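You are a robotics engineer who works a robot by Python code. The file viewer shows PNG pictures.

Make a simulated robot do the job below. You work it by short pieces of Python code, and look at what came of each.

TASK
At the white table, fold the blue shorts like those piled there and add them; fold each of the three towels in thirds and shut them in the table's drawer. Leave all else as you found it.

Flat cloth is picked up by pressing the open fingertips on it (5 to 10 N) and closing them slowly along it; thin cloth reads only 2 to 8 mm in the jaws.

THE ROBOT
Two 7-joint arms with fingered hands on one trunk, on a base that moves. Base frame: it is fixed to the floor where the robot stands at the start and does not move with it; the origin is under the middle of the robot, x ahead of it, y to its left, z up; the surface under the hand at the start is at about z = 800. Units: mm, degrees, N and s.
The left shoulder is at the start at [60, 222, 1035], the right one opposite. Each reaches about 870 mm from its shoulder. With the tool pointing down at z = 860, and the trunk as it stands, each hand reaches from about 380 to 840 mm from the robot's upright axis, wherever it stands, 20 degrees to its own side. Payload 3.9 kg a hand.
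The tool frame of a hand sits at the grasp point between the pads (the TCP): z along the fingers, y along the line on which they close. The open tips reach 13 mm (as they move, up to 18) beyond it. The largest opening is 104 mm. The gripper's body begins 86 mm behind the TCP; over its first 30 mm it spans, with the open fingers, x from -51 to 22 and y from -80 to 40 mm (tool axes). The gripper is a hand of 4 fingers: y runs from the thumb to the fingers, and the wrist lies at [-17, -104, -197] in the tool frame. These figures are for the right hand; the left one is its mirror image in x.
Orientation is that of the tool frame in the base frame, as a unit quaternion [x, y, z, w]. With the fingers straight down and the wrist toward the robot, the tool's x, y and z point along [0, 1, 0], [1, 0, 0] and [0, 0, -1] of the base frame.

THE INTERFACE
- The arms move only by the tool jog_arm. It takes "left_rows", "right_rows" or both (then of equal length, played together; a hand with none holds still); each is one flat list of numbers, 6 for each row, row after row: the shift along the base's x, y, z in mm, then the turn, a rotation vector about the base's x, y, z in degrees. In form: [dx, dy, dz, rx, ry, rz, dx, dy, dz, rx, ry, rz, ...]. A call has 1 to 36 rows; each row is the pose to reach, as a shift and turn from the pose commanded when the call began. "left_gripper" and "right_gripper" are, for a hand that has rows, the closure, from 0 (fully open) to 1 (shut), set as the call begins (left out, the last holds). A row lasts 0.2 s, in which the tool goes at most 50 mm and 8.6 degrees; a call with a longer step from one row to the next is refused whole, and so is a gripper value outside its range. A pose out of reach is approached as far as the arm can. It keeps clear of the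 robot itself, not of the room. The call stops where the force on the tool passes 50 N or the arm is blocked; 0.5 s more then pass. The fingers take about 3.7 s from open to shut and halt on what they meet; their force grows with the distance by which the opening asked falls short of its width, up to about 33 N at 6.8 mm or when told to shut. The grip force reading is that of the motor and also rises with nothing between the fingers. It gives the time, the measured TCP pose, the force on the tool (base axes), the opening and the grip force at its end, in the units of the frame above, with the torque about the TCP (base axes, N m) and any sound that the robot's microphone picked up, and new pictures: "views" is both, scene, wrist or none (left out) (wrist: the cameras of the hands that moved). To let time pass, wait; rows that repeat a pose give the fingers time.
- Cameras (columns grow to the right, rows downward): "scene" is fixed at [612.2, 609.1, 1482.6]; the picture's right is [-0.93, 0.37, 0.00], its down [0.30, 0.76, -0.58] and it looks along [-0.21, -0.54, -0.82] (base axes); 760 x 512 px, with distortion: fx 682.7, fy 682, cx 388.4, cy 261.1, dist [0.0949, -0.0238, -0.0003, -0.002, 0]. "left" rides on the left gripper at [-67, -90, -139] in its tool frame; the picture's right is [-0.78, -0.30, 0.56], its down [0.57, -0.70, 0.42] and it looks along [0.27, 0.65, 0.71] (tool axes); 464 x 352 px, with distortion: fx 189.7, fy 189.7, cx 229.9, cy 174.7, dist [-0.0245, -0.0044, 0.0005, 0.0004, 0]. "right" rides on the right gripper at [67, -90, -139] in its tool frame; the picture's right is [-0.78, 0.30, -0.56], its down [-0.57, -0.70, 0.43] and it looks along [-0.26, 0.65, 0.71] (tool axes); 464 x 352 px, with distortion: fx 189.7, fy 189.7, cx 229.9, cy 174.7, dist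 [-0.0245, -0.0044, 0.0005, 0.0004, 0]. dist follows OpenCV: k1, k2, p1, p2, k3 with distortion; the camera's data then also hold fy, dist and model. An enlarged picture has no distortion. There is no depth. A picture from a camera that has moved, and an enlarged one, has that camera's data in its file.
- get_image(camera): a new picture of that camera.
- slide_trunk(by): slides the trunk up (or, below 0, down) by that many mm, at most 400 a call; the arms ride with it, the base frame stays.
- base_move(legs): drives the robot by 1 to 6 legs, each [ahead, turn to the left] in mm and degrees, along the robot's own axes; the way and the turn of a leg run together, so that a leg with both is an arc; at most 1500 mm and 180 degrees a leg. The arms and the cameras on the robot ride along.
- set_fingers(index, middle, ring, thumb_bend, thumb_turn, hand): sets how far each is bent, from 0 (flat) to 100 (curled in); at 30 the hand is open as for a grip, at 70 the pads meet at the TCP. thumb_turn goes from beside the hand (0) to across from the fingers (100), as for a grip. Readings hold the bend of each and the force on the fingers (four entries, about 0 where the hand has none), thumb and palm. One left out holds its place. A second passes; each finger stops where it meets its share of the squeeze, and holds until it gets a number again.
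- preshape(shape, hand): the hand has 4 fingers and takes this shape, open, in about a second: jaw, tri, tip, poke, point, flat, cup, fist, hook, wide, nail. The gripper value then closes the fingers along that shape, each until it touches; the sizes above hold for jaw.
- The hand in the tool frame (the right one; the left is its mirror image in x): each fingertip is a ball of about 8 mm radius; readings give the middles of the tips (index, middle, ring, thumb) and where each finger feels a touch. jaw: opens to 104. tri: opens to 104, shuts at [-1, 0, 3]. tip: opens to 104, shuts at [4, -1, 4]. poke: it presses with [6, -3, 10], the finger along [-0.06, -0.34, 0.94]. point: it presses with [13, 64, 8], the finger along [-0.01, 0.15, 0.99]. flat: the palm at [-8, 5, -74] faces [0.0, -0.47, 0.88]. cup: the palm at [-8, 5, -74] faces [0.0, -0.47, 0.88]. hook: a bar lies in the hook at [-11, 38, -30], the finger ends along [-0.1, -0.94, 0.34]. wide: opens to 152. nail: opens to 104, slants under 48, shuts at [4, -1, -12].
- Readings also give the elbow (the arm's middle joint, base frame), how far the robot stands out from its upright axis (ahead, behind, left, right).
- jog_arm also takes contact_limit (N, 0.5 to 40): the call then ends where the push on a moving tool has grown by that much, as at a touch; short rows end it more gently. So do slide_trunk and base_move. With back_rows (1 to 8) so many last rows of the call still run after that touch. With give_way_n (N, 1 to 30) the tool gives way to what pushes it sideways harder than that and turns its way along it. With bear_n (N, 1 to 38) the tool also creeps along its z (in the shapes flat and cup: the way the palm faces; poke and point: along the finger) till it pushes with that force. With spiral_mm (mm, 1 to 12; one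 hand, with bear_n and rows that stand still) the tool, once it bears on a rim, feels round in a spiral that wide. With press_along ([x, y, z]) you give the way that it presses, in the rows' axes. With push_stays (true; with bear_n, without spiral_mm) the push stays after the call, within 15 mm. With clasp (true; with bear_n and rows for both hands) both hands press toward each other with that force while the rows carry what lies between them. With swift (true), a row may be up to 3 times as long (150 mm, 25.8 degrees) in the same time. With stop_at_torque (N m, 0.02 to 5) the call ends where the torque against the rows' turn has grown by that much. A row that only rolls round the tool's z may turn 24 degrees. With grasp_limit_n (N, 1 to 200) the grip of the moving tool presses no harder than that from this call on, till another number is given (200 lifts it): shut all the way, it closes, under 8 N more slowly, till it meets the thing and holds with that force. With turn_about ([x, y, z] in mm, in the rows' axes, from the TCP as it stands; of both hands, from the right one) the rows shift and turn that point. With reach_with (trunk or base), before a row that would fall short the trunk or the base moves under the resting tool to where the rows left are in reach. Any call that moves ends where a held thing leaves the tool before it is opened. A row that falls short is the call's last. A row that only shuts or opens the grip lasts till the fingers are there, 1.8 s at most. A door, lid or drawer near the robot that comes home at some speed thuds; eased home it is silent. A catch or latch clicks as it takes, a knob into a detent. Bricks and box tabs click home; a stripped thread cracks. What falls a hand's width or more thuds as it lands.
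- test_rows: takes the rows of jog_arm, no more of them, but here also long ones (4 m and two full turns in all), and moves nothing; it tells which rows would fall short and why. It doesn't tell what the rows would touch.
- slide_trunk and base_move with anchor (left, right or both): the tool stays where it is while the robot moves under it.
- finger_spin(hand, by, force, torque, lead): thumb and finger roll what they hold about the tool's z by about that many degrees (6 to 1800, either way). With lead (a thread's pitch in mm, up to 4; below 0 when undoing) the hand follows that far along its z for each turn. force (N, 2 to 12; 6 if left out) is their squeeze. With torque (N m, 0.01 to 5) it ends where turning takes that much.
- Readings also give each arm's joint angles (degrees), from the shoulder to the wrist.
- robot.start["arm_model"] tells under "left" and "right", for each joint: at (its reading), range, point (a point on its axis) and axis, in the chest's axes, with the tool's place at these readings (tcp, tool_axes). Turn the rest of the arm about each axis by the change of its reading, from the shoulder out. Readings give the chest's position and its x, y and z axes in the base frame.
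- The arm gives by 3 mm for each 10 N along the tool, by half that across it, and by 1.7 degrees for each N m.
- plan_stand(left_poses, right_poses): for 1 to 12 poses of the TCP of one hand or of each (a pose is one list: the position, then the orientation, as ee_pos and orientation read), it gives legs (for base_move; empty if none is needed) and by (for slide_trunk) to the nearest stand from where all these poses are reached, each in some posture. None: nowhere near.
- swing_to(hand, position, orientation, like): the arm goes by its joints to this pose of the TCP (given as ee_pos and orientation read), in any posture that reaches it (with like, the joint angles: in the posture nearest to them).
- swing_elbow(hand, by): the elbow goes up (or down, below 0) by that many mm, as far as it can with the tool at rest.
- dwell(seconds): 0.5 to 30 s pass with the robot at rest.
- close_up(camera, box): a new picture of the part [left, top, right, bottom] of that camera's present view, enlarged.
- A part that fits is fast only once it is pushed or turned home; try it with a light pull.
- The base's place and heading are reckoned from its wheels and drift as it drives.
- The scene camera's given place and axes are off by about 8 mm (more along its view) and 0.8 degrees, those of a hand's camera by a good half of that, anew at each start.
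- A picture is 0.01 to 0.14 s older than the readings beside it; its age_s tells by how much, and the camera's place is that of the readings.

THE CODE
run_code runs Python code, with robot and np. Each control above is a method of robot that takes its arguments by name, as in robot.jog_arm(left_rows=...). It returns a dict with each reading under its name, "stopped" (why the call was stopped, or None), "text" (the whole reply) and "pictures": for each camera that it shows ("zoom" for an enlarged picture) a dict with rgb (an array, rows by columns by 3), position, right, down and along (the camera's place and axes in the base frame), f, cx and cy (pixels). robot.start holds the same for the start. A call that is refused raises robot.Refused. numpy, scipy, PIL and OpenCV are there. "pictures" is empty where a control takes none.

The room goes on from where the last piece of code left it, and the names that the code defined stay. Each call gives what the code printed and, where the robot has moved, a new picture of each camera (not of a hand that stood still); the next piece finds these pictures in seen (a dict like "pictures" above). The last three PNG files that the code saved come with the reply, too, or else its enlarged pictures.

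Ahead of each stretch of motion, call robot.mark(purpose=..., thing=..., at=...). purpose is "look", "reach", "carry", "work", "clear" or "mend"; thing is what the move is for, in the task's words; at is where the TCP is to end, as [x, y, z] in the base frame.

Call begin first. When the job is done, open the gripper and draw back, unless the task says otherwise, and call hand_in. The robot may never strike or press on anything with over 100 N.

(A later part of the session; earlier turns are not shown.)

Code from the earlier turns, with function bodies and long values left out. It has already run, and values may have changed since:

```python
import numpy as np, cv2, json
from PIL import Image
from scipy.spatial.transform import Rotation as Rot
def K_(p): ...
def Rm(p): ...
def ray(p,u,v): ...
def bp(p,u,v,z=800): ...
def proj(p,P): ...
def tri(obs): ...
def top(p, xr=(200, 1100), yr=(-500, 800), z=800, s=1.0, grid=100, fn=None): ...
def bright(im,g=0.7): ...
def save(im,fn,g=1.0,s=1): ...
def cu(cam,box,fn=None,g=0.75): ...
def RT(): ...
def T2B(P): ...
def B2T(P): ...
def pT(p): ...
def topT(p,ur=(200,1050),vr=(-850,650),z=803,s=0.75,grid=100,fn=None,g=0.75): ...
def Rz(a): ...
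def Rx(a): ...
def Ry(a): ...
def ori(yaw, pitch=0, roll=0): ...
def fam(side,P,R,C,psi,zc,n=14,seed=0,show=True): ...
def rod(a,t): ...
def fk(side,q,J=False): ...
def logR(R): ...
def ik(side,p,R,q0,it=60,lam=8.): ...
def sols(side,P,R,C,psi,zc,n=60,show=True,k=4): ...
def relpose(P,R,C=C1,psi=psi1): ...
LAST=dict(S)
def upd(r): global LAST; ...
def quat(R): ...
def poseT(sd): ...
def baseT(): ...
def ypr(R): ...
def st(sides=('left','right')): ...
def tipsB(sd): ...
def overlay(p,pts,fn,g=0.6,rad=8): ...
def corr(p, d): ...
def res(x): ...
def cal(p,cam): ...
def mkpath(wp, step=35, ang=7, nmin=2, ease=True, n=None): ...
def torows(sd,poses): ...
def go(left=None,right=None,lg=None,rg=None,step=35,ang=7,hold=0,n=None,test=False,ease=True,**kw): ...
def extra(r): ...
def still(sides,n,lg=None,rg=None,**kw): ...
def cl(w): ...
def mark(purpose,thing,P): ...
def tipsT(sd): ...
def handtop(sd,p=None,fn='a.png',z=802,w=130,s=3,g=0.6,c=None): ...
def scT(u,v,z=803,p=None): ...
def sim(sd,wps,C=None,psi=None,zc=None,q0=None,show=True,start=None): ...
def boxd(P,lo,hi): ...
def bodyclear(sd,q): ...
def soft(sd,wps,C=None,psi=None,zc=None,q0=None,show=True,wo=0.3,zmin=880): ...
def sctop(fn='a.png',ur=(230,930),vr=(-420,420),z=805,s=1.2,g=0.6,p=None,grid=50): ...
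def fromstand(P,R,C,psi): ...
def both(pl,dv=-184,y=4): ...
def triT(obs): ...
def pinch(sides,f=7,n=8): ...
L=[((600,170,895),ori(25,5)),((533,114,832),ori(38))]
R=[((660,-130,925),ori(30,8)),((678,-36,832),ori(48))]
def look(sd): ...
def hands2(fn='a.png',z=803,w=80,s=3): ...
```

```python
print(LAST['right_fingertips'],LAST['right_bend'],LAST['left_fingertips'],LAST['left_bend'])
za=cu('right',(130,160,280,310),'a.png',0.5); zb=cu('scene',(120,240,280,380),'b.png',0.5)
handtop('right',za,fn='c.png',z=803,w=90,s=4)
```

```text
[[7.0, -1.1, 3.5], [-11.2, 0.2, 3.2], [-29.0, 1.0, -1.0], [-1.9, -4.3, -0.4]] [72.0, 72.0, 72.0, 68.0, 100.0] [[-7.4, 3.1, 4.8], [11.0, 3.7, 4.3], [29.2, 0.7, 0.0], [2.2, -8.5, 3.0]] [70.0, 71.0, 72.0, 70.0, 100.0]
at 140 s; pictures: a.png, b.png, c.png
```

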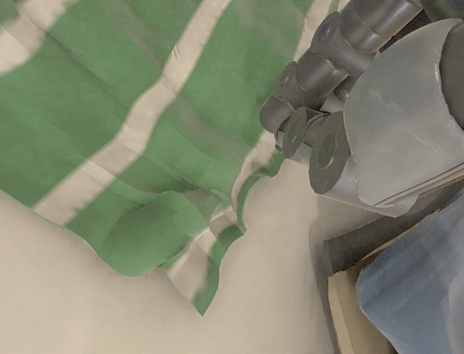

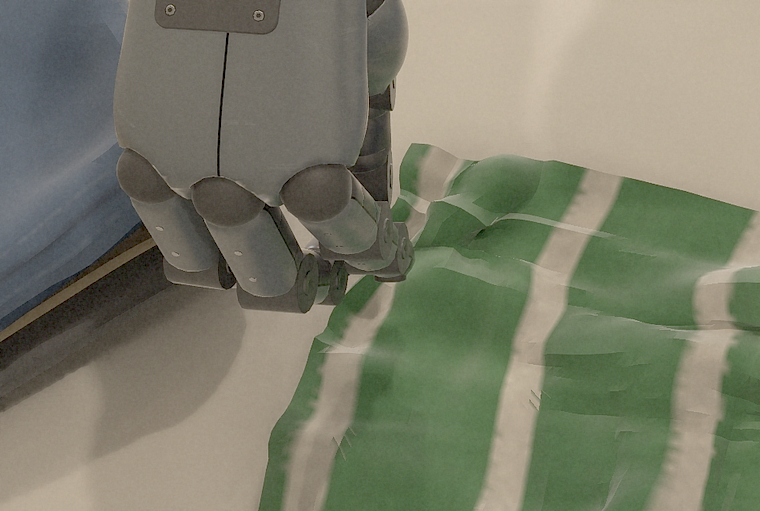

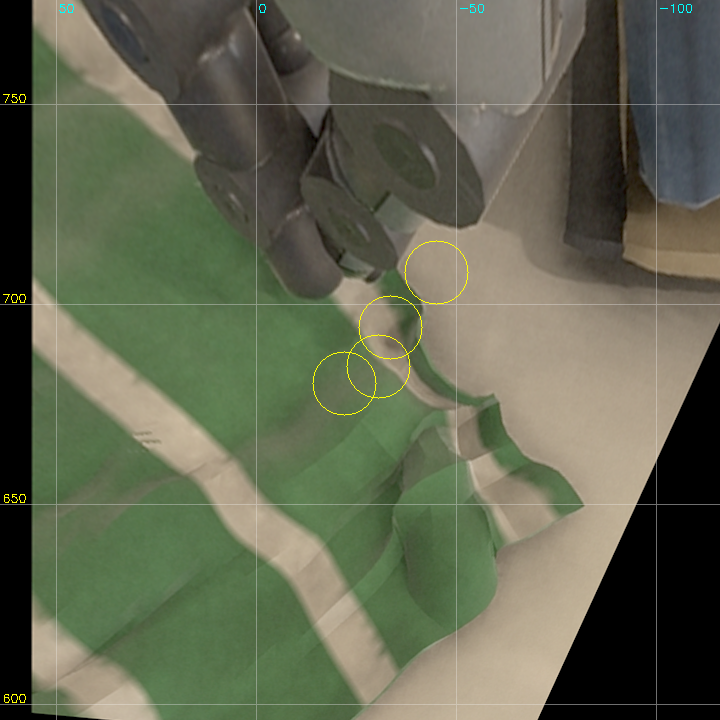

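```python
ZERO={}
def zero(sides):
    for sd in sides: ZERO[sd]=(np.array(LAST[sd+'_contact_force']),np.array(LAST[sd+'_torque']))
def cop(sd):
    R=Rot.from_quat(LAST[sd+'_orientation']).as_matrix(); F=R.T@(np.array(LAST[sd+'_contact_force'])-ZERO[sd][0]); T=R.T@(np.array(LAST[sd+'_torque'])-ZERO[sd][1])*1000
    T=T-np.cross([0,0,11.],F)
    return np.array([-T[1]/F[2],T[0]/F[2]]).round(),F.round(1)
mark('mend','green towel',(670,-26,812))
go(None,[((672,-27,835),ori(50,2.5))],rg=cl(56),step=8,hold=7); zero(('right',))
go(None,[((670,-26,815),ori(50,2.5))],step=10,contact_limit=5)
still(('right',),4,bear_n=8,views='both'); st(('right',)); print(cop('right'),LAST['right_fingertips'])
handtop('right',look('right'),fn='c.png',z=803,w=90,s=4)
```

```text
> right joints allow a turn about the tool's z of: [30.0, -60.0]
  > right joints allow a turn about the tool's z of: [40.0, -60.0]
  > right joints allow a turn about the tool's z of: [40.0, -60.0]
t 144.7 stopped None base [110. -29.] -8.7 chest z 1299.4
  right [670.6 -24.4 812.2] ypr [50.  2. -0.] F [-0.9 -0.   8.8] w 56.6 gf 0.1 ff [0.0, 0.0, 0.0, 0.0, 0.1, 0.0] elb [ 336. -326. 1081.] q [ 36.  17. -61.  76.  40. -41.  -0.]
(array([  1., -44.]), array([ 0.5,  0.1, -8.9])) [[10.0, 35.7, 3.5], [-10.8, 34.5, 4.4], [-32.9, 36.6, -0.1], [-0.2, -38.2, 3.3]]
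at 145 s; pictures: scene, right, c.png
```

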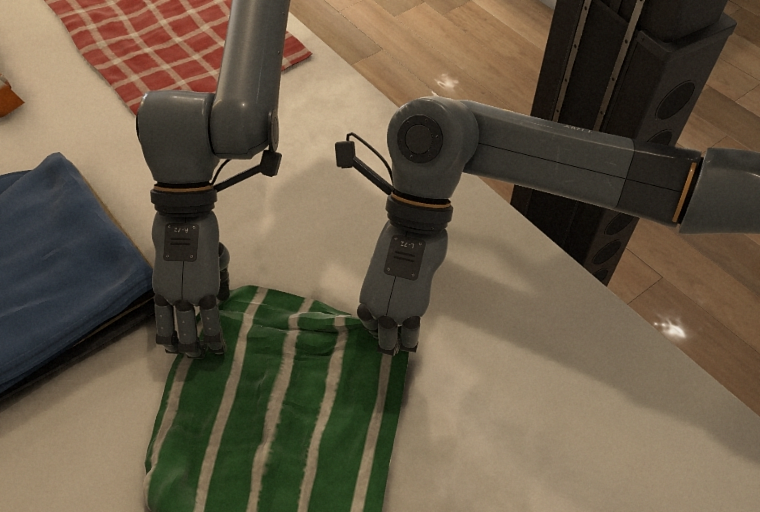

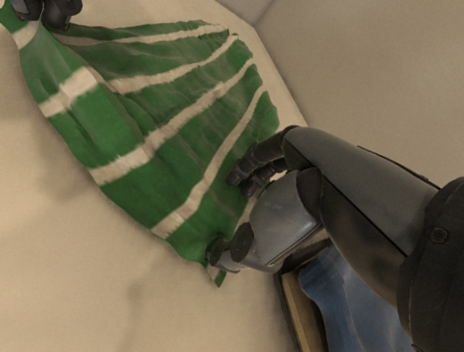

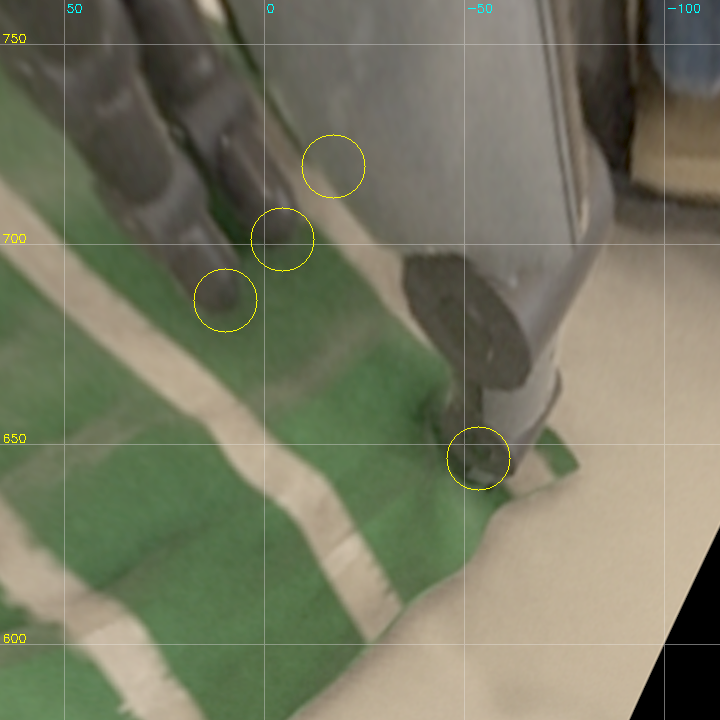

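```python
def tilt(sides_deg,f=8,n=3,**kw):
    a={}
    for sd,d in sides_deg.items():
        R=Rot.from_quat(LAST[sd+'_orientation']).as_matrix(); w=list(-R[:,0]*d)
        a[sd+'_rows']=([0.,0.,0.]+[float(x) for x in w])*n
    r=upd(robot.jog_arm(**a,bear_n=f,**kw)); return r
st(('right',))
tilt({'right':-1.5}); st(('right',)); print(ypr(poseT('right')[1]),cop('right'))
```

```text
t 144.7 stopped None base [110. -29.] -8.7 chest z 1299.4
  right [670.6 -24.4 812.2] ypr [50.  2. -0.] F [-0.9 -0.   8.8] w 56.6 gf 0.1 ff [0.0, 0.0, 0.0, 0.0, 0.1, 0.0] elb [ 336. -326. 1081.] q [ 36.  17. -61.  76.  40. -41.  -0.]
t 145.6 stopped None base [110. -29.] -8.7 chest z 1299.4
  right [670.1 -25.  811.8] ypr [50.  1. -0.] F [-0.6 -1.   7.5] w 57.3 gf 0.1 ff [0.1, 0.1, 0.0, 0.0, 0.0, 0.0] elb [ 340. -323. 1083.] q [ 37.  16. -61.  76.  40. -43.   0.]
[50.3  1.  -0.3] (array([  6., -37.]), array([-0.4, -0.7, -7.6]))
at 146 s; pictures: scene
```

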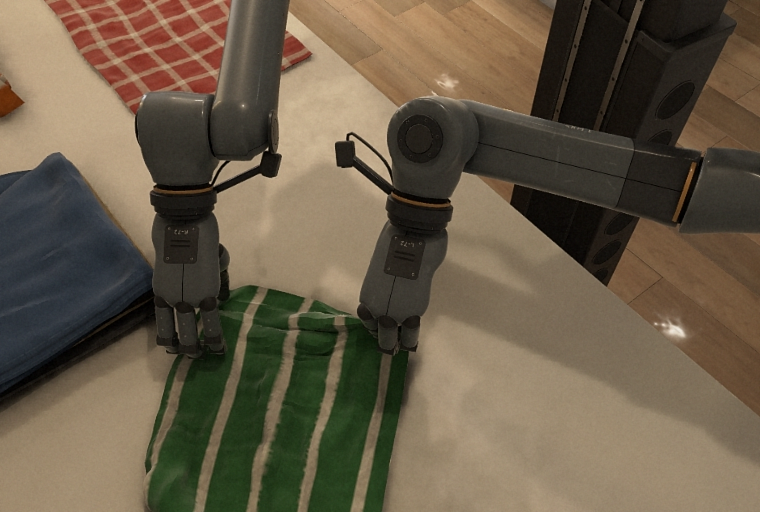

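```python
for i in range(3):
    tilt({'right':-1.5},n=2); c,F=cop('right'); print(ypr(poseT('right')[1]),poseT('right')[0],c,F)
    if c[1]>-15: break
za=cu('right',(180,150,300,300),'a.png',0.5)
```

```text
[50.4 -0.1 -0. ] [670.7 -24.7 811.4] [ 2. -2.] [-0.5  0.1 -5.7]
at 146 s; pictures: scene, a.png
```

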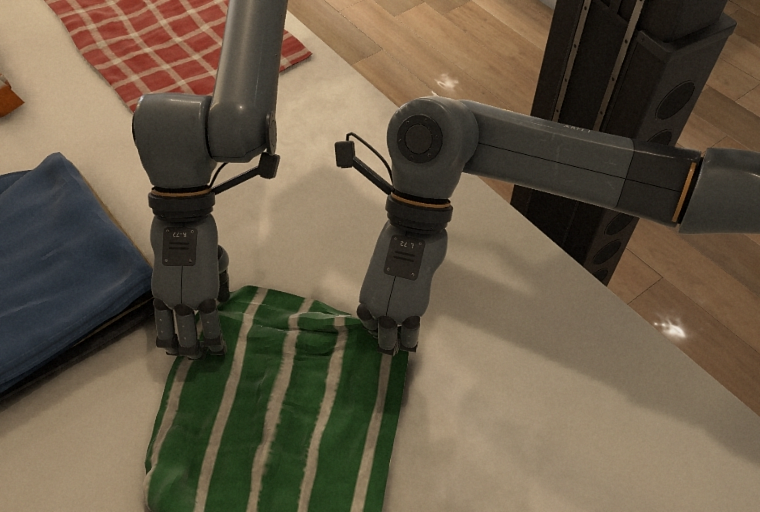

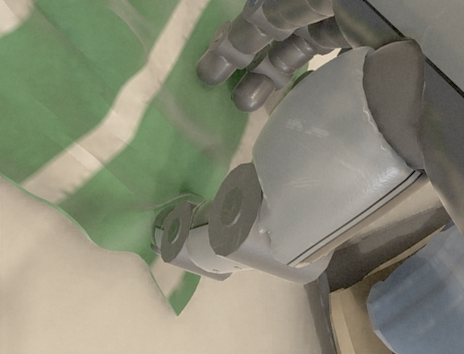

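```python
ims=[]
for w in (42,28,16):
    still(('right',),3,rg=cl(w),bear_n=8); print(w,LAST['right_width'],poseT('right')[0],cop('right'),LAST['right_fingertips'])
    ims.append(bright(cu('right',(180,150,300,290))['rgb'],0.5))
Image.fromarray(np.hstack(ims)).save('a.png')
```

```text
> right joints allow a turn about the tool's z of: [40.0, -50.0]
42 19.8 [671.5 -23.4 809.7] (array([ 1., -2.]), array([-0.4,  1.8, -9.7])) [[8.2, 12.9, 2.1], [-10.8, 15.0, 3.2], [-30.2, 12.4, 0.0], [1.1, -13.0, 1.4]]
  > right joints allow a turn about the tool's z of: [40.0, -50.0]
28 31.7 [670.8 -23.4 811.3] (array([  3., -12.]), array([-0.5, -0.5, -8.6])) [[8.4, 23.3, 4.0], [-10.9, 22.6, 3.6], [-31.3, 20.8, 0.0], [0.4, -23.1, 3.5]]
  > right joints allow a turn about the tool's z of: [40.0, -50.0]
16 11.8 [671.1 -23.  810. ] (array([1., 4.]), array([-0.4,  2.5, -9. ])) [[7.8, 11.3, 3.1], [-11.5, 12.9, 3.1], [-29.6, 9.0, 0.1], [0.9, -7.8, 0.8]]
at 152 s; pictures: scene, right, a.png
```

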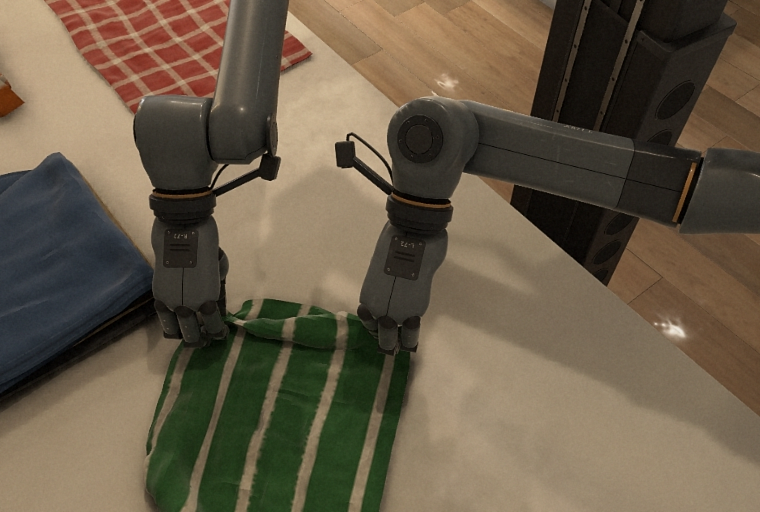

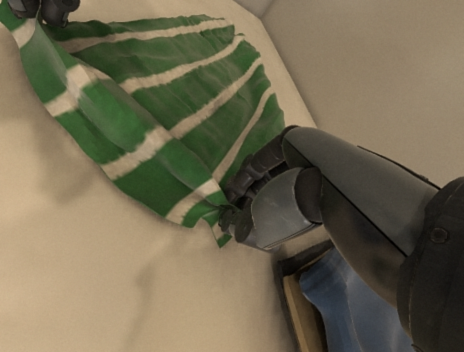

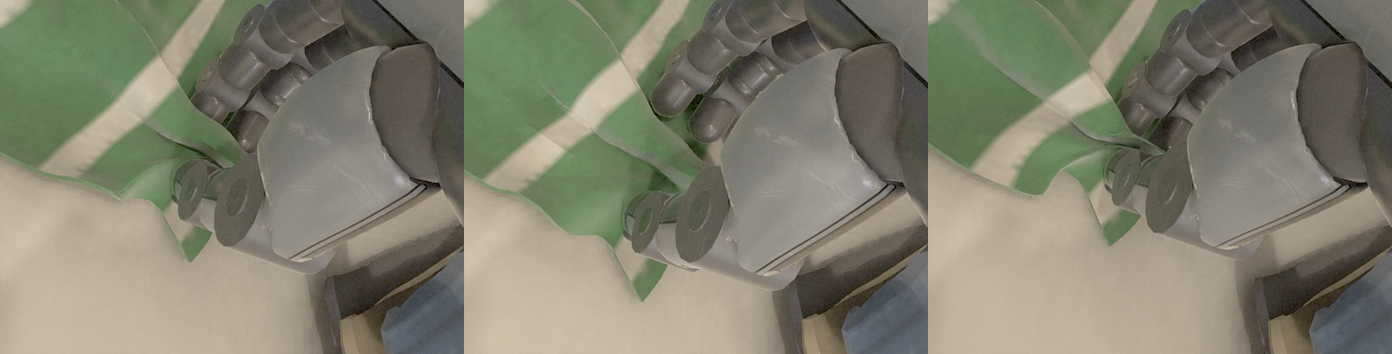

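```python
still(('right',),4,rg=1,bear_n=8); st(('right',)); print(LAST['right_fingertips'],cop('right'))
mark('work','green towel',(640,200,1150))
go([((541,128,852),ori(36)),((552,135,900),ori(30,5))],[((673,-22,845),ori(50)),((682,-22,900),ori(45,5))],step=12,views='both'); st()
```

```text
> right joints allow a turn about the tool's z of: [40.0, -50.0]
t 153.1 stopped None base [110. -29.] -8.7 chest z 1299.4
  right [670.8 -23.4 810.4] ypr [50.  0.  0.] F [-0.3 -0.2  8.8] w 5.8 gf 32.9 ff [0.1, 0.0, 0.1, 0.0, 0.0, 0.0] elb [ 343. -318. 1084.] q [ 38.  16. -61.  75.  41. -44.  -0.]
[[8.6, 9.8, 2.9], [-11.4, 11.7, 2.4], [-29.7, 5.9, -0.5], [0.5, -6.3, 1.9]] (array([2., 9.]), array([-0.1, -0. , -8.9]))
  > left joints allow a turn about the tool's z of: [100.0, -60.0]
  > right joints allow a turn about the tool's z of: [40.0, -80.0]
t 155.4 stopped None base [110. -29.] -8.7 chest z 1299.4
  left [552.7 134.6 900. ] ypr [30.  5. -0.] F [ 0.8 -1.  -0.2] w 0.0 gf 33.1 ff [0.0, 0.0, 0.0, 0.1, 0.0, 0.0] elb [ 242.  374. 1083.] q [ -4.  46. -47. 128. -16. -92.  95.]
  right [682.2 -24.1 895. ] ypr [45.  5. -0.] F [-1.2  0.7 -0.5] w 1.9 gf 32.6 ff [0.0, 0.0, 0.0, 0.0, 0.0, 0.0] elb [ 336. -342. 1087.] q [ 36.  20. -56.  89.  34. -51.  10.]
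at 155 s; pictures: scene, right, left
```

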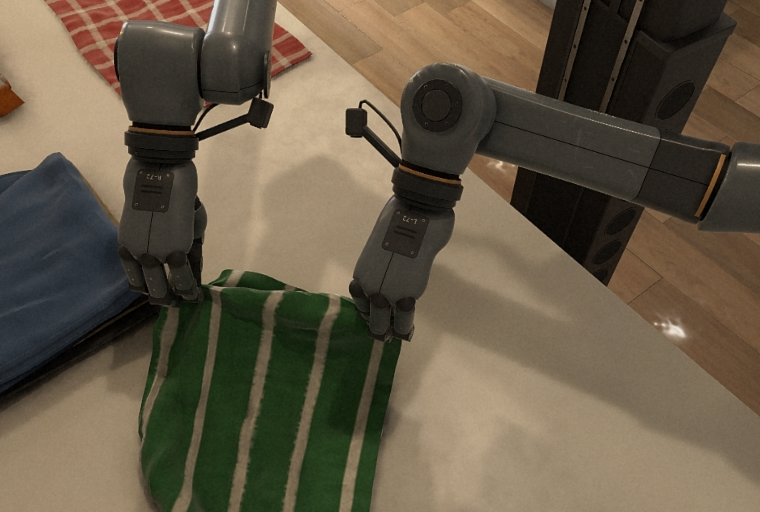

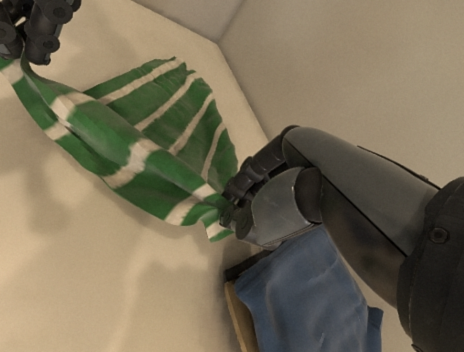

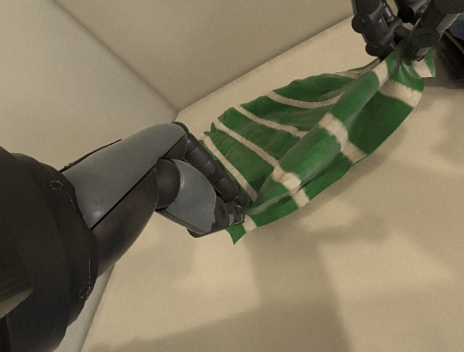

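```python
def pair(pl,d,y=4):
    # pl: (u, v centre, z, pitch)
    return [(np.array([p[0],p[1]+d/2,p[2]],float),ori(-y,p[3])) for p in pl],[(np.array([p[0],p[1]-d/2,p[2]],float),ori(y,p[3])) for p in pl]
def rot_pair(c,a,d,z,p,y=4):
    e=np.array([-np.sin(np.radians(a)),np.cos(np.radians(a)),0]); c=np.array([c[0],c[1],z],float)
    return (c+e*d/2,ori(a-y,p)),(c-e*d/2,ori(a+y,p))
W=[rot_pair((660,90),30,204,1010,16),rot_pair((700,125),12,203,1130,26),rot_pair((700,130),-6,203,1215,28)]
L=[w[0] for w in W]; R=[w[1] for w in W]
qa=sim('left',L); qb=sim('right',R); t=go(L,R,test=True)
Ll,Rl=pair([(335,162,1200,15),(345,162,1165,15),(480,162,1050,25),(650,162,905,35),(580,162,880,30),(510,162,832,15),(380,162,814,0),(470,162,930,0),(600,162,835,-5),(660,162,830,-5)],203)
soft('left',Ll,(-190,10),4,1299,qa); soft('right',Rl,(-190,10),4,1299,qb);
```

```text
left [ 609.   178.3 1010. ] [26. 16.  0.] [ -2.  56. -36. 137. -12. -92.  87.] err 0 0 elb [ 264.  406. 1122.] wr(rob) [ 325.  206. -129.]
left [ 678.9  224.3 1130. ] [ 8. 26.  0.] [-10.  71.  -7. 139.   7. -67.  73.] err 0 0 elb [ 250.  452. 1200.] wr(rob) [347. 300. -39.]
left [ 710.6  230.9 1215. ] [-10.  28.   0.] [-14.  79.  15. 134.  39. -48.  51.] err 0 0 elb [ 248.  465. 1251.] wr(rob) [370. 368.  40.]
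right [ 711.     1.7 1010. ] [34. 16. -0.] [ 37.  16. -50.  97.  19. -55.  25.] err 0 0 elb [ 340. -325. 1086.] wr(rob) [ 487.    4. -129.]
right [ 721.1   25.7 1130. ] [16. 26.  0.] [ 41.   6. -48. 100.  -4. -69.  44.] err 0 0 elb [ 359. -274. 1093.] wr(rob) [439.  56. -38.]
right [ 689.4   29.1 1215. ] [-2. 28.  0.] [ 50.  -4. -48. 100. -18. -93.  54.] err 0 0 elb [ 382. -221. 1122.] wr(rob) [383. 106.  40.]
13 rows: every row is in reach
left fingertips at the last pose, as now bent (base frame): [[623.0, 414.0, 1213.0], [622.0, 432.0, 1213.0], [616.0, 449.0, 1215.0], [611.0, 422.0, 1208.0]]
right fingertips at the last pose, as now bent (base frame): [[661.0, 230.0, 1216.0], [666.0, 212.0, 1216.0], [664.0, 192.0, 1217.0], [648.0, 219.0, 1211.0]]
left [ 335.   263.5 1200. ] [-5. 11. -1.] [ 24.  46.  -7. 135.  40. -93.  35.] err 0 clr 226 elb [ -10.  443. 1131.]
left [ 345.   263.5 1165. ] [-4. 14. -0.] [ 18.  39.  -9. 134.  28. -89.  31.] err 0 clr 204 elb [ -28.  415. 1094.]
left [ 480.   263.5 1050. ] [-4. 24. -0.] [ 20.  29. -19. 103.  11. -53.  27.] err 0 clr 182 elb [ -14.  370. 1068.]
left [650.  263.5 905. ] [-1. 38.  4.] [ 58.   8.  -3.  18.  81.   3. -68.] err 3 clr 167 elb [ 139.  246. 1174.]
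left [580.  263.5 880. ] [-16.  29. -14.] [ 57.  18.  -0.  14.  96. -36. -78.] err 1 clr 192 elb [ 136.  297. 1182.]
left [510.  263.5 832. ] [-17.  -2. -15.] [ 59.  10.  24.  14.  27. -50. -37.] err 1 clr 181 elb [ 143.  268. 1184.]
left [380.  263.5 814. ] [-5. -1. -1.] [ 11. -11.   8.  86.  -3. -59. -15.] err 0 clr 64 elb [ -53.  189. 1024.]
left [470.  263.5 930. ] [-4.  0.  0.] [ 30.  -6.  10.  80.  -3. -70.  -8.] err 0 clr 81 elb [  34.  207. 1061.]
left [600.  263.5 835. ] [-7. 23.  2.] [ 55.   9. -27.  14.  49.  -5. -14.] err 4 clr 156 elb [ 129.  241. 1156.]
left [660.  263.5 830. ] [ 2. 33.  6.] [  56.    3.   36.   18.   89.    0. -115.] err 48 clr 159 elb [ 130.  245. 1158.]
right [ 335.    60.5 1200. ] [ 4. 17.  1.] [  31.  -11.  -34.  117.  -27. -103.   31.] err 0 clr 59 elb [  49. -110. 1068.]
right [ 345.    60.5 1165. ] [ 4. 15. -0.] [  28.  -10.  -35.  114.  -26. -100.   32.] err 0 clr 58 elb [  39. -118. 1059.]
right [ 480.    60.5 1050. ] [ 4. 25. -0.] [ 28.  -1. -31.  89. -27. -64.  45.] err 0 clr 80 elb [  50. -160. 1054.]
right [650.   60.5 905. ] [-8. 26. 17.] [  69.    2. -136.   13.   18.  -16.  151.] err 22 clr 146 elb [ 158. -131. 1170.]
right [580.   60.5 880. ] [ 4. 30.  0.] [  76.    9. -135.   41.   11.  -37.  143.] err 0 clr 171 elb [ 181. -149. 1209.]
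right [510.   60.5 832. ] [ 4. 15.  0.] [  80.   12. -135.   57.   23.  -36.  136.] err 0 clr 184 elb [ 191. -159. 1233.]
right [380.   60.5 814. ] [4. 0. 0.] [  88.   18. -134.   85.   32.  -42.  135.] err 0 clr 198 elb [ 202. -173. 1282.]
right [470.   60.5 930. ] [4. 1. 0.] [ 101.   23. -132.   83.   52.  -34.  117.] err 0 clr 198 elb [ 202. -174. 1357.]
right [600.   60.5 835. ] [ 3. 29. 10.] [  57.   -8.   23.   17.   95.    5. -101.] err 10 clr 131 elb [ 144. -116. 1157.]
right [660.   60.5 830. ] [-0. 31. 12.] [  59.   -9.   53.   19.   89.   -0. -121.] err 60 clr 135 elb [ 148. -120. 1160.]
at 156 s; pictures: scene
```

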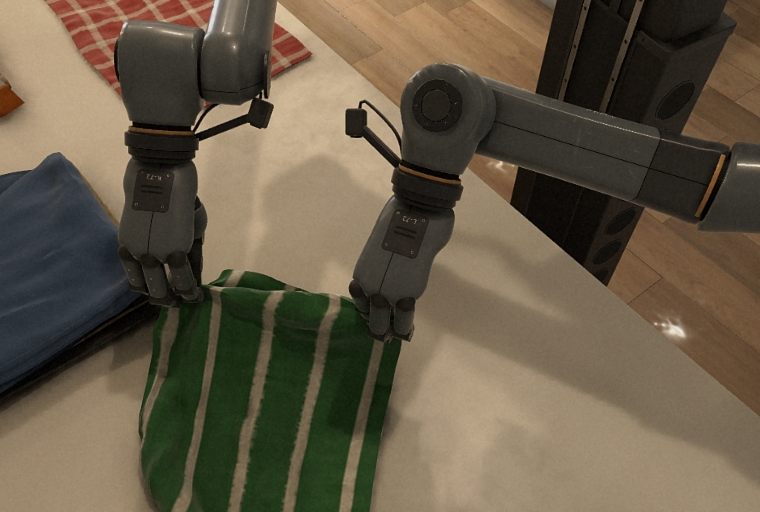

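```python
Ll,Rl=pair([(370,162,1205,10),(360,162,1170,10),(490,162,1055,18)],203)
q1,_=soft('left',Ll,(-95,15),5,1380,qa); q2,_=soft('right',Rl,(-95,15),5,1380,qb)
Ll,Rl=pair([(490,162,1055,18),(680,162,905,30),(600,162,880,25),(545,162,832,10),(415,162,814,0),(510,162,930,0),(620,162,835,0),(690,162,825,10)],203)
soft('left',Ll,(-95,15),5,1160,q1); soft('right',Rl,(-95,15),5,1160,q2);
def drive_pred(legs,C=None,psi=None):
    if C is None: C,psi=baseT()
    C=np.array(C,float)
    for d,a in legs:
        ch=d*(np.sinc(a/360.)); C=C+ch*np.array([np.cos(np.radians(psi+a/2)),np.sin(np.radians(psi+a/2))]); psi+=a
    return C.round(),round(psi,1)
print(drive_pred([[-110,-14],[-100,28]]))
```

```text
left [ 370.   263.5 1205. ] [-7. -5. -2.] [-33. 130.  30. 136.  79. -37.  63.] err 0 clr 212 elb [  14.  470. 1548.]
left [ 360.   263.5 1170. ] [-7. -7. -3.] [-39. 131.  29. 136.  72. -34.  67.] err 1 clr 214 elb [  24.  470. 1543.]
left [ 490.   263.5 1055. ] [-2.  9. -4.] [-71. 157.  31.  99. -11. -17. 153.] err 6 clr 225 elb [ 148.  410. 1492.]
right [ 370.    60.5 1205. ] [ 5. 13.  2.] [  17.   -2.  -46.  127.  -27. -103.   39.] err 0 clr 40 elb [  96. -157. 1110.]
right [ 360.    60.5 1170. ] [ 4. 10. -0.] [  14.   -0.  -49.  125.  -27. -103.   42.] err 0 clr 40 elb [  82. -167. 1104.]
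right [ 490.    60.5 1055. ] [ 4. 18. -0.] [ 17.   7. -43.  99. -26. -70.  53.] err 0 clr 90 elb [ 102. -203. 1109.]
left [ 490.   263.5 1055. ] [-4. 21. -1.] [-38. 137.  28. 122.  27. -24. 108.] err 0 clr 220 elb [  42.  452. 1338.]
left [680.  263.5 905. ] [ 6. 26. -5.] [-82. 174.  40.  62.  -6. -15. 160.] err 12 clr 200 elb [ 200.  347. 1222.]
left [600.  263.5 880. ] [ 1. 19. -4.] [-76. 165.  37.  80. -13. -15. 161.] err 8 clr 212 elb [ 176.  380. 1253.]
left [545.  263.5 832. ] [ 1. 11. -4.] [-76. 163.  35.  87.  -9. -15. 156.] err 8 clr 217 elb [ 171.  388. 1252.]
left [415.  263.5 814. ] [-3.  1. -6.] [-68. 152.  26. 109. -11. -15. 151.] err 5 clr 231 elb [ 128.  427. 1282.]
left [510.  263.5 930. ] [-3. 11. -7.] [-62. 148.  34. 105.   7. -13. 132.] err 3 clr 232 elb [ 111.  430. 1302.]
left [620.  263.5 835. ] [ 6. 14. -5.] [-83. 172.  38.  71.   3. -13. 152.] err 11 clr 206 elb [ 196.  357. 1219.]
left [690.  263.5 825. ] [13. 22. -8.] [-91. 183.  37.  50.   4. -14. 161.] err 20 clr 189 elb [ 213.  318. 1167.]
right [ 490.    60.5 1055. ] [ 4. 19.  0.] [ 38.   0. -31. 111. -16. -99.  38.] err 0 clr 98 elb [ 191. -145.  946.]
right [680.   60.5 905. ] [ 4. 29. -0.] [ 43.   5. -32.  65. -22. -49.  57.] err 0 clr 121 elb [ 215. -164.  965.]
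right [600.   60.5 880. ] [ 4. 25. -0.] [ 31.   6. -35.  83. -23. -60.  54.] err 0 clr 104 elb [ 168. -183.  923.]
right [545.   60.5 832. ] [ 4. 10. -0.] [ 27.   4. -35.  87. -14. -71.  47.] err 0 clr 94 elb [ 150. -176.  913.]
right [415.   60.5 814. ] [ 4. -0. -0.] [ 13.   3. -42. 106. -16. -87.  46.] err 0 clr 73 elb [  81. -187.  882.]
right [510.   60.5 930. ] [4. 0. 0.] [ 36.   0. -29.  97.  -5. -96.  40.] err 0 clr 95 elb [ 182. -151.  938.]
right [620.   60.5 835. ] [4. 0. 0.] [ 46.   1. -28.  62.   1. -70.  41.] err 0 clr 118 elb [ 222. -141.  977.]
right [690.   60.5 825. ] [ 4. 10.  0.] [ 55.   1. -31.  41.  -1. -50.  47.] err 0 clr 136 elb [ 245. -124. 1012.]
(array([-93.,  16.]), np.float64(5.3))
at 156 s; pictures: none, as the robot has not moved
```

```python
def simdrive(legs,zc=None,qs=None):
    C,ps=baseT(); zc=zc or LAST['chest position'][2]; qs=qs or {sd:np.array(LAST[sd+'_joint angles']) for sd in ('left','right')}
    for d,a in legs:
        for i in range(5):
            ch=d/5; C=C+ch*np.array([np.cos(np.radians(ps+a/10)),np.sin(np.radians(ps+a/10))]); ps+=a/5; o=np.array([*C,zc]); s=''
            for sd in qs:
                P,R=poseT(sd); qs[sd],e,an,pts=ik(sd,Rz(-ps)@(P-o),Rz(-ps)@R,qs[sd]); s+=f' {sd} {qs[sd].round()} e{e:.0f} elb{(Rz(ps)@pts[3]+o).round()} clr{bodyclear(sd,qs[sd]).min():.0f}'
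        print(C.round(),round(ps),s)
    return C,ps,qs
legs=[[-105,-12],[-105,36]]
C,ps,qs=simdrive(legs)
W=[rot_pair((560,95),26,203,1000,12),rot_pair((460,140),8,203,1120,16),rot_pair((375,162),0,203,1205,14)]
L=[w[0] for w in W]; R=[w[1] for w in W]
Ll,Rl=pair([(365,162,1170,14),(490,162,1055,20)],203)
for zc in (1299,1380):
    sim('left',L+Ll,C,ps,zc,qs['left']); sim('right',R+Rl,C,ps,zc,qs['right'])
```

```text
[ 9. -2.] -21  left [ -3.  48. -35. 120.  -6. -90.  96.] e0 elb[ 235.  370. 1093.] clr179 right [ 73. -11. -71.  24.  90. -34. -29.] e4 elb[ 282. -194. 1206.] clr128
[-95.   3.] 15  left [ 48.   6. -60.  62.   3. -73.  82.] e0 elb[ 145.  271. 1114.] clr123 right [ 58.  44. -72.  59.  85. -28.  -7.] e0 elb[ 311. -261. 1211.] clr241
left [ 515.5  186.2 1000. ] [22. 12.  0.] [ 42.  24. -55.  95.   1. -80.  73.] err 0 0 elb [ 107.  359. 1110.] wr(rob) [ 493.   16. -128.]
left [ 445.9  240.5 1120. ] [ 4. 16.  0.] [ 35.  45. -40. 125.  19. -77.  54.] err 0 0 elb [  43.  451. 1142.] wr(rob) [436. 133. -19.]
left [ 375.   263.5 1205. ] [-4. 14.  0.] [ 32.  56. -21. 140.  43. -84.  45.] err 0 0 elb [   9.  487. 1178.] wr(rob) [387. 192.  71.]
left [ 365.   263.5 1170. ] [-4. 14.  0.] [ 23.  46. -20. 142.  33. -86.  39.] err 0 0 elb [  -7.  458. 1124.] wr(rob) [377. 195.  36.]
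left [ 490.   263.5 1055. ] [-4. 20.  0.] [ 25.  37. -34. 113.  16. -58.  36.] err 0 0 elb [  20.  418. 1094.] wr(rob) [482. 168. -95.]
right [ 604.5    3.8 1000. ] [30. 12.  0.] [ 48.  62. -65. 101.  31. -40.  57.] err 0 0 elb [ 272. -352. 1225.] wr(rob) [ 540. -236. -128.]
right [ 474.1   39.5 1120. ] [12. 16.  0.] [ 49.  62. -59. 133.  20. -83.  83.] err 0 0 elb [ 275. -352. 1234.] wr(rob) [ 403. -123.  -19.]
right [ 375.    60.5 1205. ] [ 4. 14. -0.] [  82.   60.  -69.  142.   50. -105.  105.] err 15 3 elb [ 318. -291. 1347.] wr(rob) [340. -43.  79.]
right [ 365.    60.5 1170. ] [ 4. 14. -0.] [  80.   57.  -74.  142.   45. -105.  108.] err 21 4 elb [ 323. -283. 1330.] wr(rob) [337. -35.  43.]
right [ 490.    60.5 1055. ] [ 4. 20.  0.] [ 61.  57. -82. 123.  11. -84. 103.] err 0 0 elb [ 303. -313. 1249.] wr(rob) [414. -83. -95.]
left [ 515.5  186.2 1000. ] [22. 12.  0.] [ 38.  22. -61.  85.  -4. -70.  79.] err 0 0 elb [  94.  350. 1175.] wr(rob) [ 493.   16. -209.]
left [ 445.9  240.5 1120. ] [ 4. 16.  0.] [ 31.  48. -50. 121.  10. -66.  61.] err 0 0 elb [  21.  459. 1219.] wr(rob) [ 436.  133. -100.]
left [ 375.   263.5 1205. ] [-4. 14.  0.] [ 27.  67. -35. 140.  32. -66.  54.] err 0 0 elb [ -33.  508. 1284.] wr(rob) [387. 192. -10.]
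left [ 365.   263.5 1170. ] [-4. 14.  0.] [ 22.  66. -38. 140.  25. -63.  55.] err 0 0 elb [ -51.  505. 1271.] wr(rob) [377. 195. -45.]
left [ 490.   263.5 1055. ] [-4. 20.  0.] [ 28.  45. -50. 105.   7. -43.  53.] err 0 0 elb [  13.  444. 1198.] wr(rob) [ 482.  168. -176.]
right [ 604.5    3.8 1000. ] [30. 12.  0.] [ 40.  53. -64.  91.  21. -34.  58.] err 0 0 elb [ 260. -333. 1254.] wr(rob) [ 540. -236. -209.]
right [ 474.1   39.5 1120. ] [12. 16.  0.] [ 35.  54. -58. 126.   5. -78.  80.] err 0 0 elb [ 244. -345. 1243.] wr(rob) [ 403. -123. -100.]
right [ 375.    60.5 1205. ] [ 4. 14. -0.] [  42.   42.  -58.  140.    8. -113.   85.] err 0 0 elb [ 273. -283. 1232.] wr(rob) [319. -56. -10.]
right [ 365.    60.5 1170. ] [ 4. 14. -0.] [  39.   43.  -64.  140.    3. -110.   88.] err 0 0 elb [ 262. -292. 1222.] wr(rob) [309. -53. -44.]
right [ 490.    60.5 1055. ] [ 4. 20.  0.] [ 37.  45. -69. 112.  -7. -80.  93.] err 0 0 elb [ 253. -307. 1220.] wr(rob) [ 414.  -83. -176.]
at 156 s; pictures: none, as the robot has not moved
```

```python
l,r_=rot_pair((588,42),16,203,930,6)
go([l],[r_],step=24,ang=5)
r=upd(robot.base_move(legs=[[-238,22]],anchor='both')); extra(r); st()
W=[rot_pair((520,85),8,203,1030,12),rot_pair((440,115),2,203,1130,15),rot_pair((385,125),0,203,1205,14)]
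L=[w[0] for w in W]; R=[w[1] for w in W]
sim('left',L); sim('right',R); t=go(L,R,test=True)
```

```text
> left joints allow a turn about the tool's z of: [70.0, -50.0]
  > right joints allow a turn about the tool's z of: [40.0, -230.0]
t 163.1 stopped None base [-124.  -38.] 13.5 chest z 1299.6
  left [560.8 135.7 929.3] ypr [12.  6.  0.] F [ 0.4 -0.4 -0.3] w 0.0 gf 33.0 ff [0.0, 0.0, 0.1, 0.0, 0.0, 0.0] elb [ 123.  280. 1128.] q [ 48.  18. -56.  69.  13. -60.  62.]
  right [615.  -59.9 929.6] ypr [20.  6.  0.] F [ 0.1  0.4 -0.3] w 1.9 gf 33.4 ff [0.0, 0.0, 0.0, 0.0, 0.1, 0.0] elb [ 207. -300. 1102.] q [ 34.  29. -33.  78.  22. -54.  31.]
left [ 505.9  185.5 1030. ] [ 4. 12. -0.] [ 41.  37. -49. 100.  17. -65.  54.] err 0 0 elb [  68.  370. 1137.] wr(rob) [526. 111. -99.]
left [ 436.5  216.4 1130. ] [-2. 15.  0.] [ 36.  52. -37. 123.  30. -70.  48.] err 0 0 elb [  18.  428. 1170.] wr(rob) [463. 173.  -7.]
left [ 385.   226.5 1205. ] [-4. 14.  0.] [ 36.  60. -25. 134.  44. -78.  46.] err 0 0 elb [   1.  452. 1204.] wr(rob) [420. 199.  71.]
right [ 534.1  -15.5 1030. ] [12. 12.  0.] [ 27.  28. -33. 105.   4. -74.  47.] err 0 0 elb [ 180. -304. 1080.] wr(rob) [ 502. -145.  -99.]
right [ 443.5   13.6 1130. ] [ 6. 15. -0.] [  31.   22.  -37.  122.   -5. -100.   54.] err 0 0 elb [ 189. -272. 1079.] wr(rob) [411. -79.  -7.]
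right [ 385.    23.5 1205. ] [ 4. 14. -0.] [  28.  -15.  -28.  122.  -37. -109.   24.] err 0 0 elb [ 113. -105. 1066.] wr(rob) [360. -51.  71.]
13 rows: every row is in reach
left fingertips at the last pose, as now bent (base frame): [[310.0, 319.0, 1202.0], [309.0, 337.0, 1203.0], [301.0, 354.0, 1205.0], [298.0, 326.0, 1200.0]]
right fingertips at the last pose, as now bent (base frame): [[370.0, 141.0, 1204.0], [377.0, 123.0, 1204.0], [377.0, 103.0, 1206.0], [358.0, 127.0, 1203.0]]
at 163 s; pictures: scene, right, left
```

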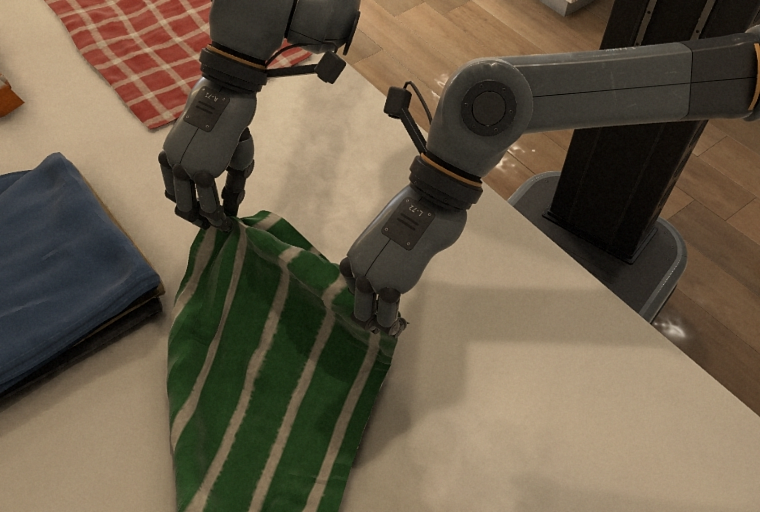

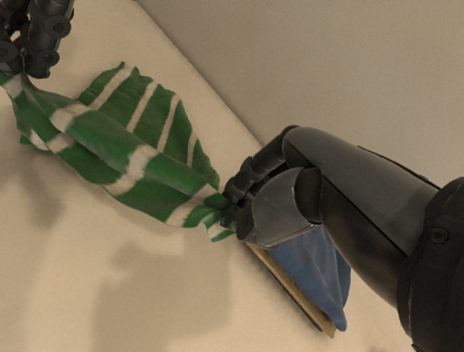

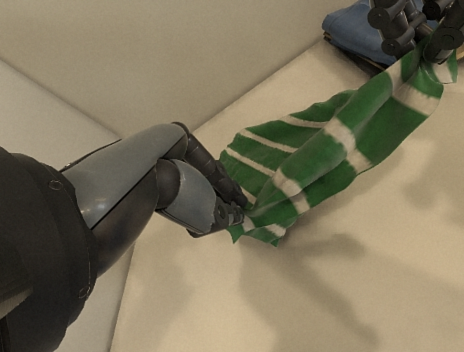

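```python
go(L,R,step=30,ang=5,views='both'); st()
za=cu('scene',(250,60,650,420),'a.png',0.5)
```

```text
> left joints allow a turn about the tool's z of: [220.0, -50.0]
  > right joints allow a turn about the tool's z of: [0.0, -270.0]
t 167.5 stopped None base [-124.  -38.] 13.5 chest z 1299.5
  left [ 383.9  227.3 1205.5] ypr [-4. 14. -0.] F [ 0.1 -1.3 -0.4] w 0.0 gf 32.7 ff [0.0, 0.0, 0.0, 0.1, 0.0, 0.1] elb [  -2.  453. 1203.] q [ 35.  60. -24. 135.  44. -78.  46.]
  right [ 384.8   23.2 1204.7] ypr [ 4. 14.  0.] F [-0.4  1.2 -0.4] w 1.6 gf 32.9 ff [0.0, 0.0, 0.1, 0.0, 0.0, 0.0] elb [ 158. -154. 1069.] q [  33.   -2.  -32.  124.  -24. -115.   35.]
at 168 s; pictures: scene, right, left, a.png
```

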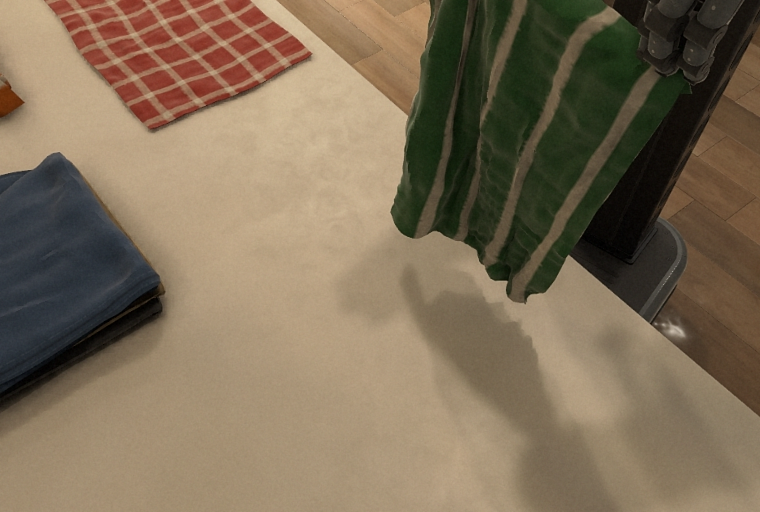

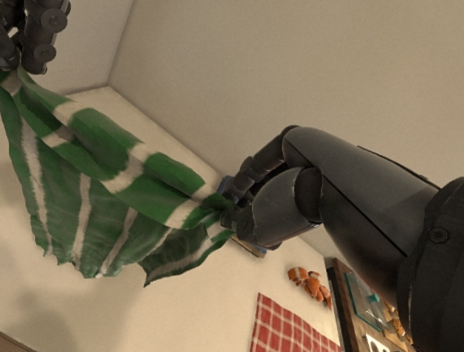

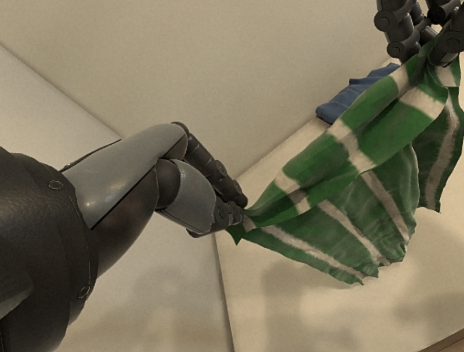

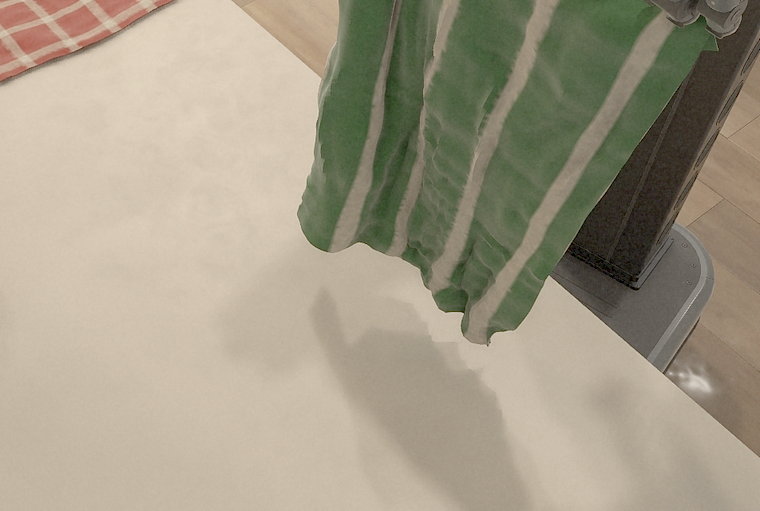

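```python
P7=dict(seen)
print(triT([('left',seen['left'],362,284),('right',seen['right'],58,265),('scene',seen['scene'],524,303)]))
print(triT([('left',seen['left'],440,212),('right',seen['right'],144,286)]))
zb=cu('right',(240,240,420,352),'a.png',0.7)
topT(cal(zb,'right'),ur=(250,1000),vr=(-1050,-300),z=803,s=1,fn='b.png')
```

```text
(array([386., 176., 822.]), array([10.5, 16.8,  8.8]))
(array([405.,   4., 894.]), array([2.2, 2.2]))
at 170 s; pictures: a.png, b.png
```

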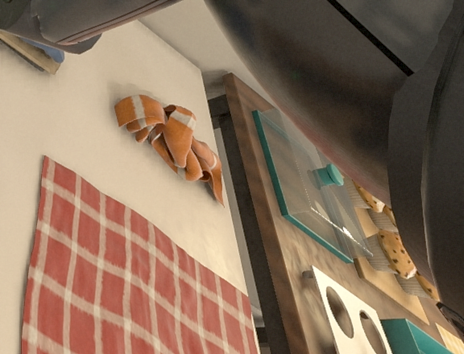

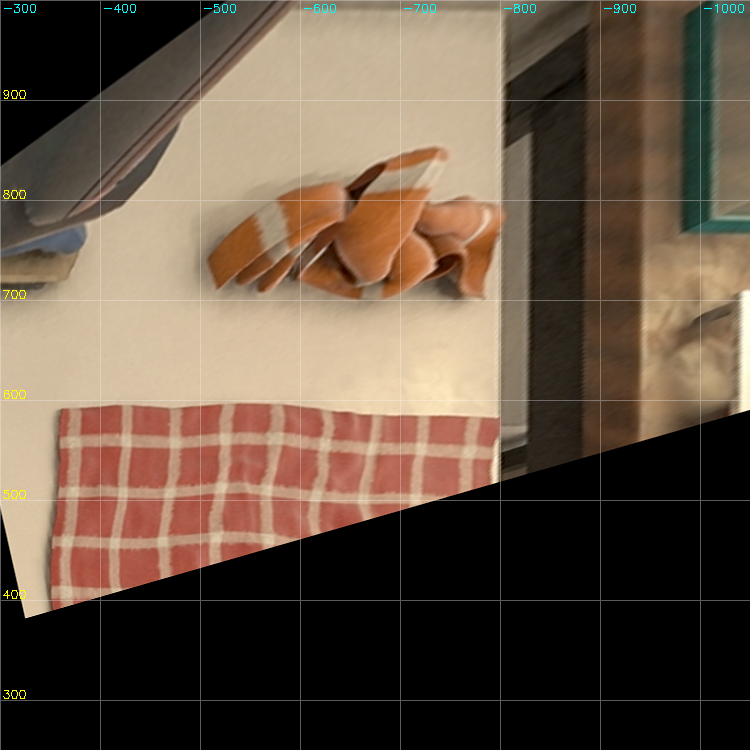

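```python
def pair2(pl,d,y=4):
    # (u, vc, z, pitch, du_right, dz_right)
    L=[];R=[]
    for u,v,z,p,du,dz in pl:
        dd=np.sqrt(d*d-du*du-dz*dz); L.append((np.array([u,v+dd/2,z],float),ori(-y,p))); R.append((np.array([u+du,v-dd/2,z+dz],float),ori(y,p)))
    return L,R
L,R=pair2([(372,125,1200,16,0,-32)],204)
go(L,R,step=12,hold=2,views='both'); st()
```

```text
> left joints allow a turn about the tool's z of: [230.0, -110.0]
  > right joints allow a turn about the tool's z of: [20.0, -270.0]
t 173.2 stopped None base [-124.  -38.] 13.5 chest z 1299.5
  left [ 372.6  225.7 1199.6] ypr [-4. 16.  0.] F [ 0.  -0.6 -0.5] w 0.0 gf 32.9 ff [0.0, 0.1, 0.0, 0.0, 0.1, 0.0] elb [ -15.  454. 1198.] q [ 32.  61. -23. 138.  42. -77.  47.]
  right [ 372.    24.6 1168.4] ypr [ 4. 16. -0.] F [-0.2  0.2 -0.5] w 1.6 gf 32.9 ff [0.0, 0.0, 0.0, 0.1, 0.0, 0.1] elb [ 141. -191. 1050.] q [  27.    3.  -39.  127.  -26. -111.   42.]
at 173 s; pictures: scene, right, left
```

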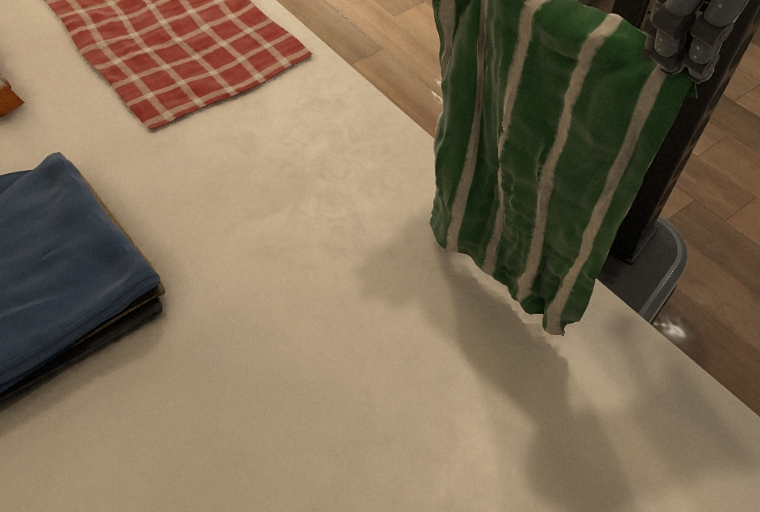

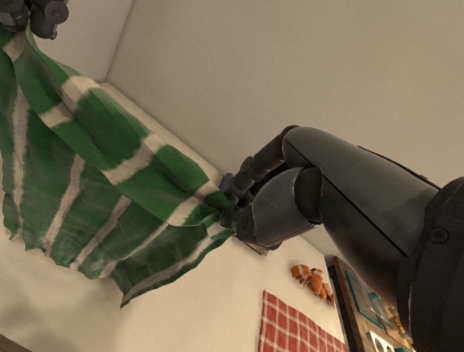

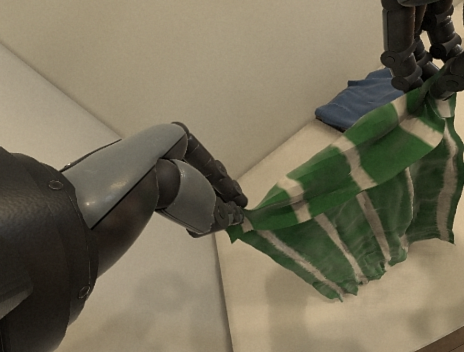

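```python
L,R=pair2([(378,125,1176,16,0,-32),(420,125,1140,17,0,-32),(515,125,1062,20,0,-32)],204)
go(L,R,step=20,views='both'); st()
sctop(ur=(250,750),vr=(-150,400),s=1.6,z=803)
```

```text
> left joints allow a turn about the tool's z of: [200.0, -50.0]
  > right joints allow a turn about the tool's z of: [50.0, -250.0]
t 176.4 stopped None base [-124.  -38.] 13.5 chest z 1299.3
  left [ 515.1  224.7 1062.3] ypr [-4. 20. -0.] F [-0.1 -0.3  0. ] w 0.0 gf 32.9 ff [0.0, 0.0, 0.0, 0.0, 0.0, 0.0] elb [  40.  393. 1138.] q [ 36.  43. -41. 104.  21. -53.  43.]
  right [ 514.8   23.5 1029.6] ypr [ 4. 20.  0.] F [ 0.   0.  -0.5] w 1.6 gf 32.7 ff [0.1, 0.0, 0.0, 0.0, 0.1, 0.0] elb [ 151. -255. 1051.] q [ 24.  16. -36. 102. -18. -76.  55.]
at 176 s; pictures: scene, right, left, a.png
```

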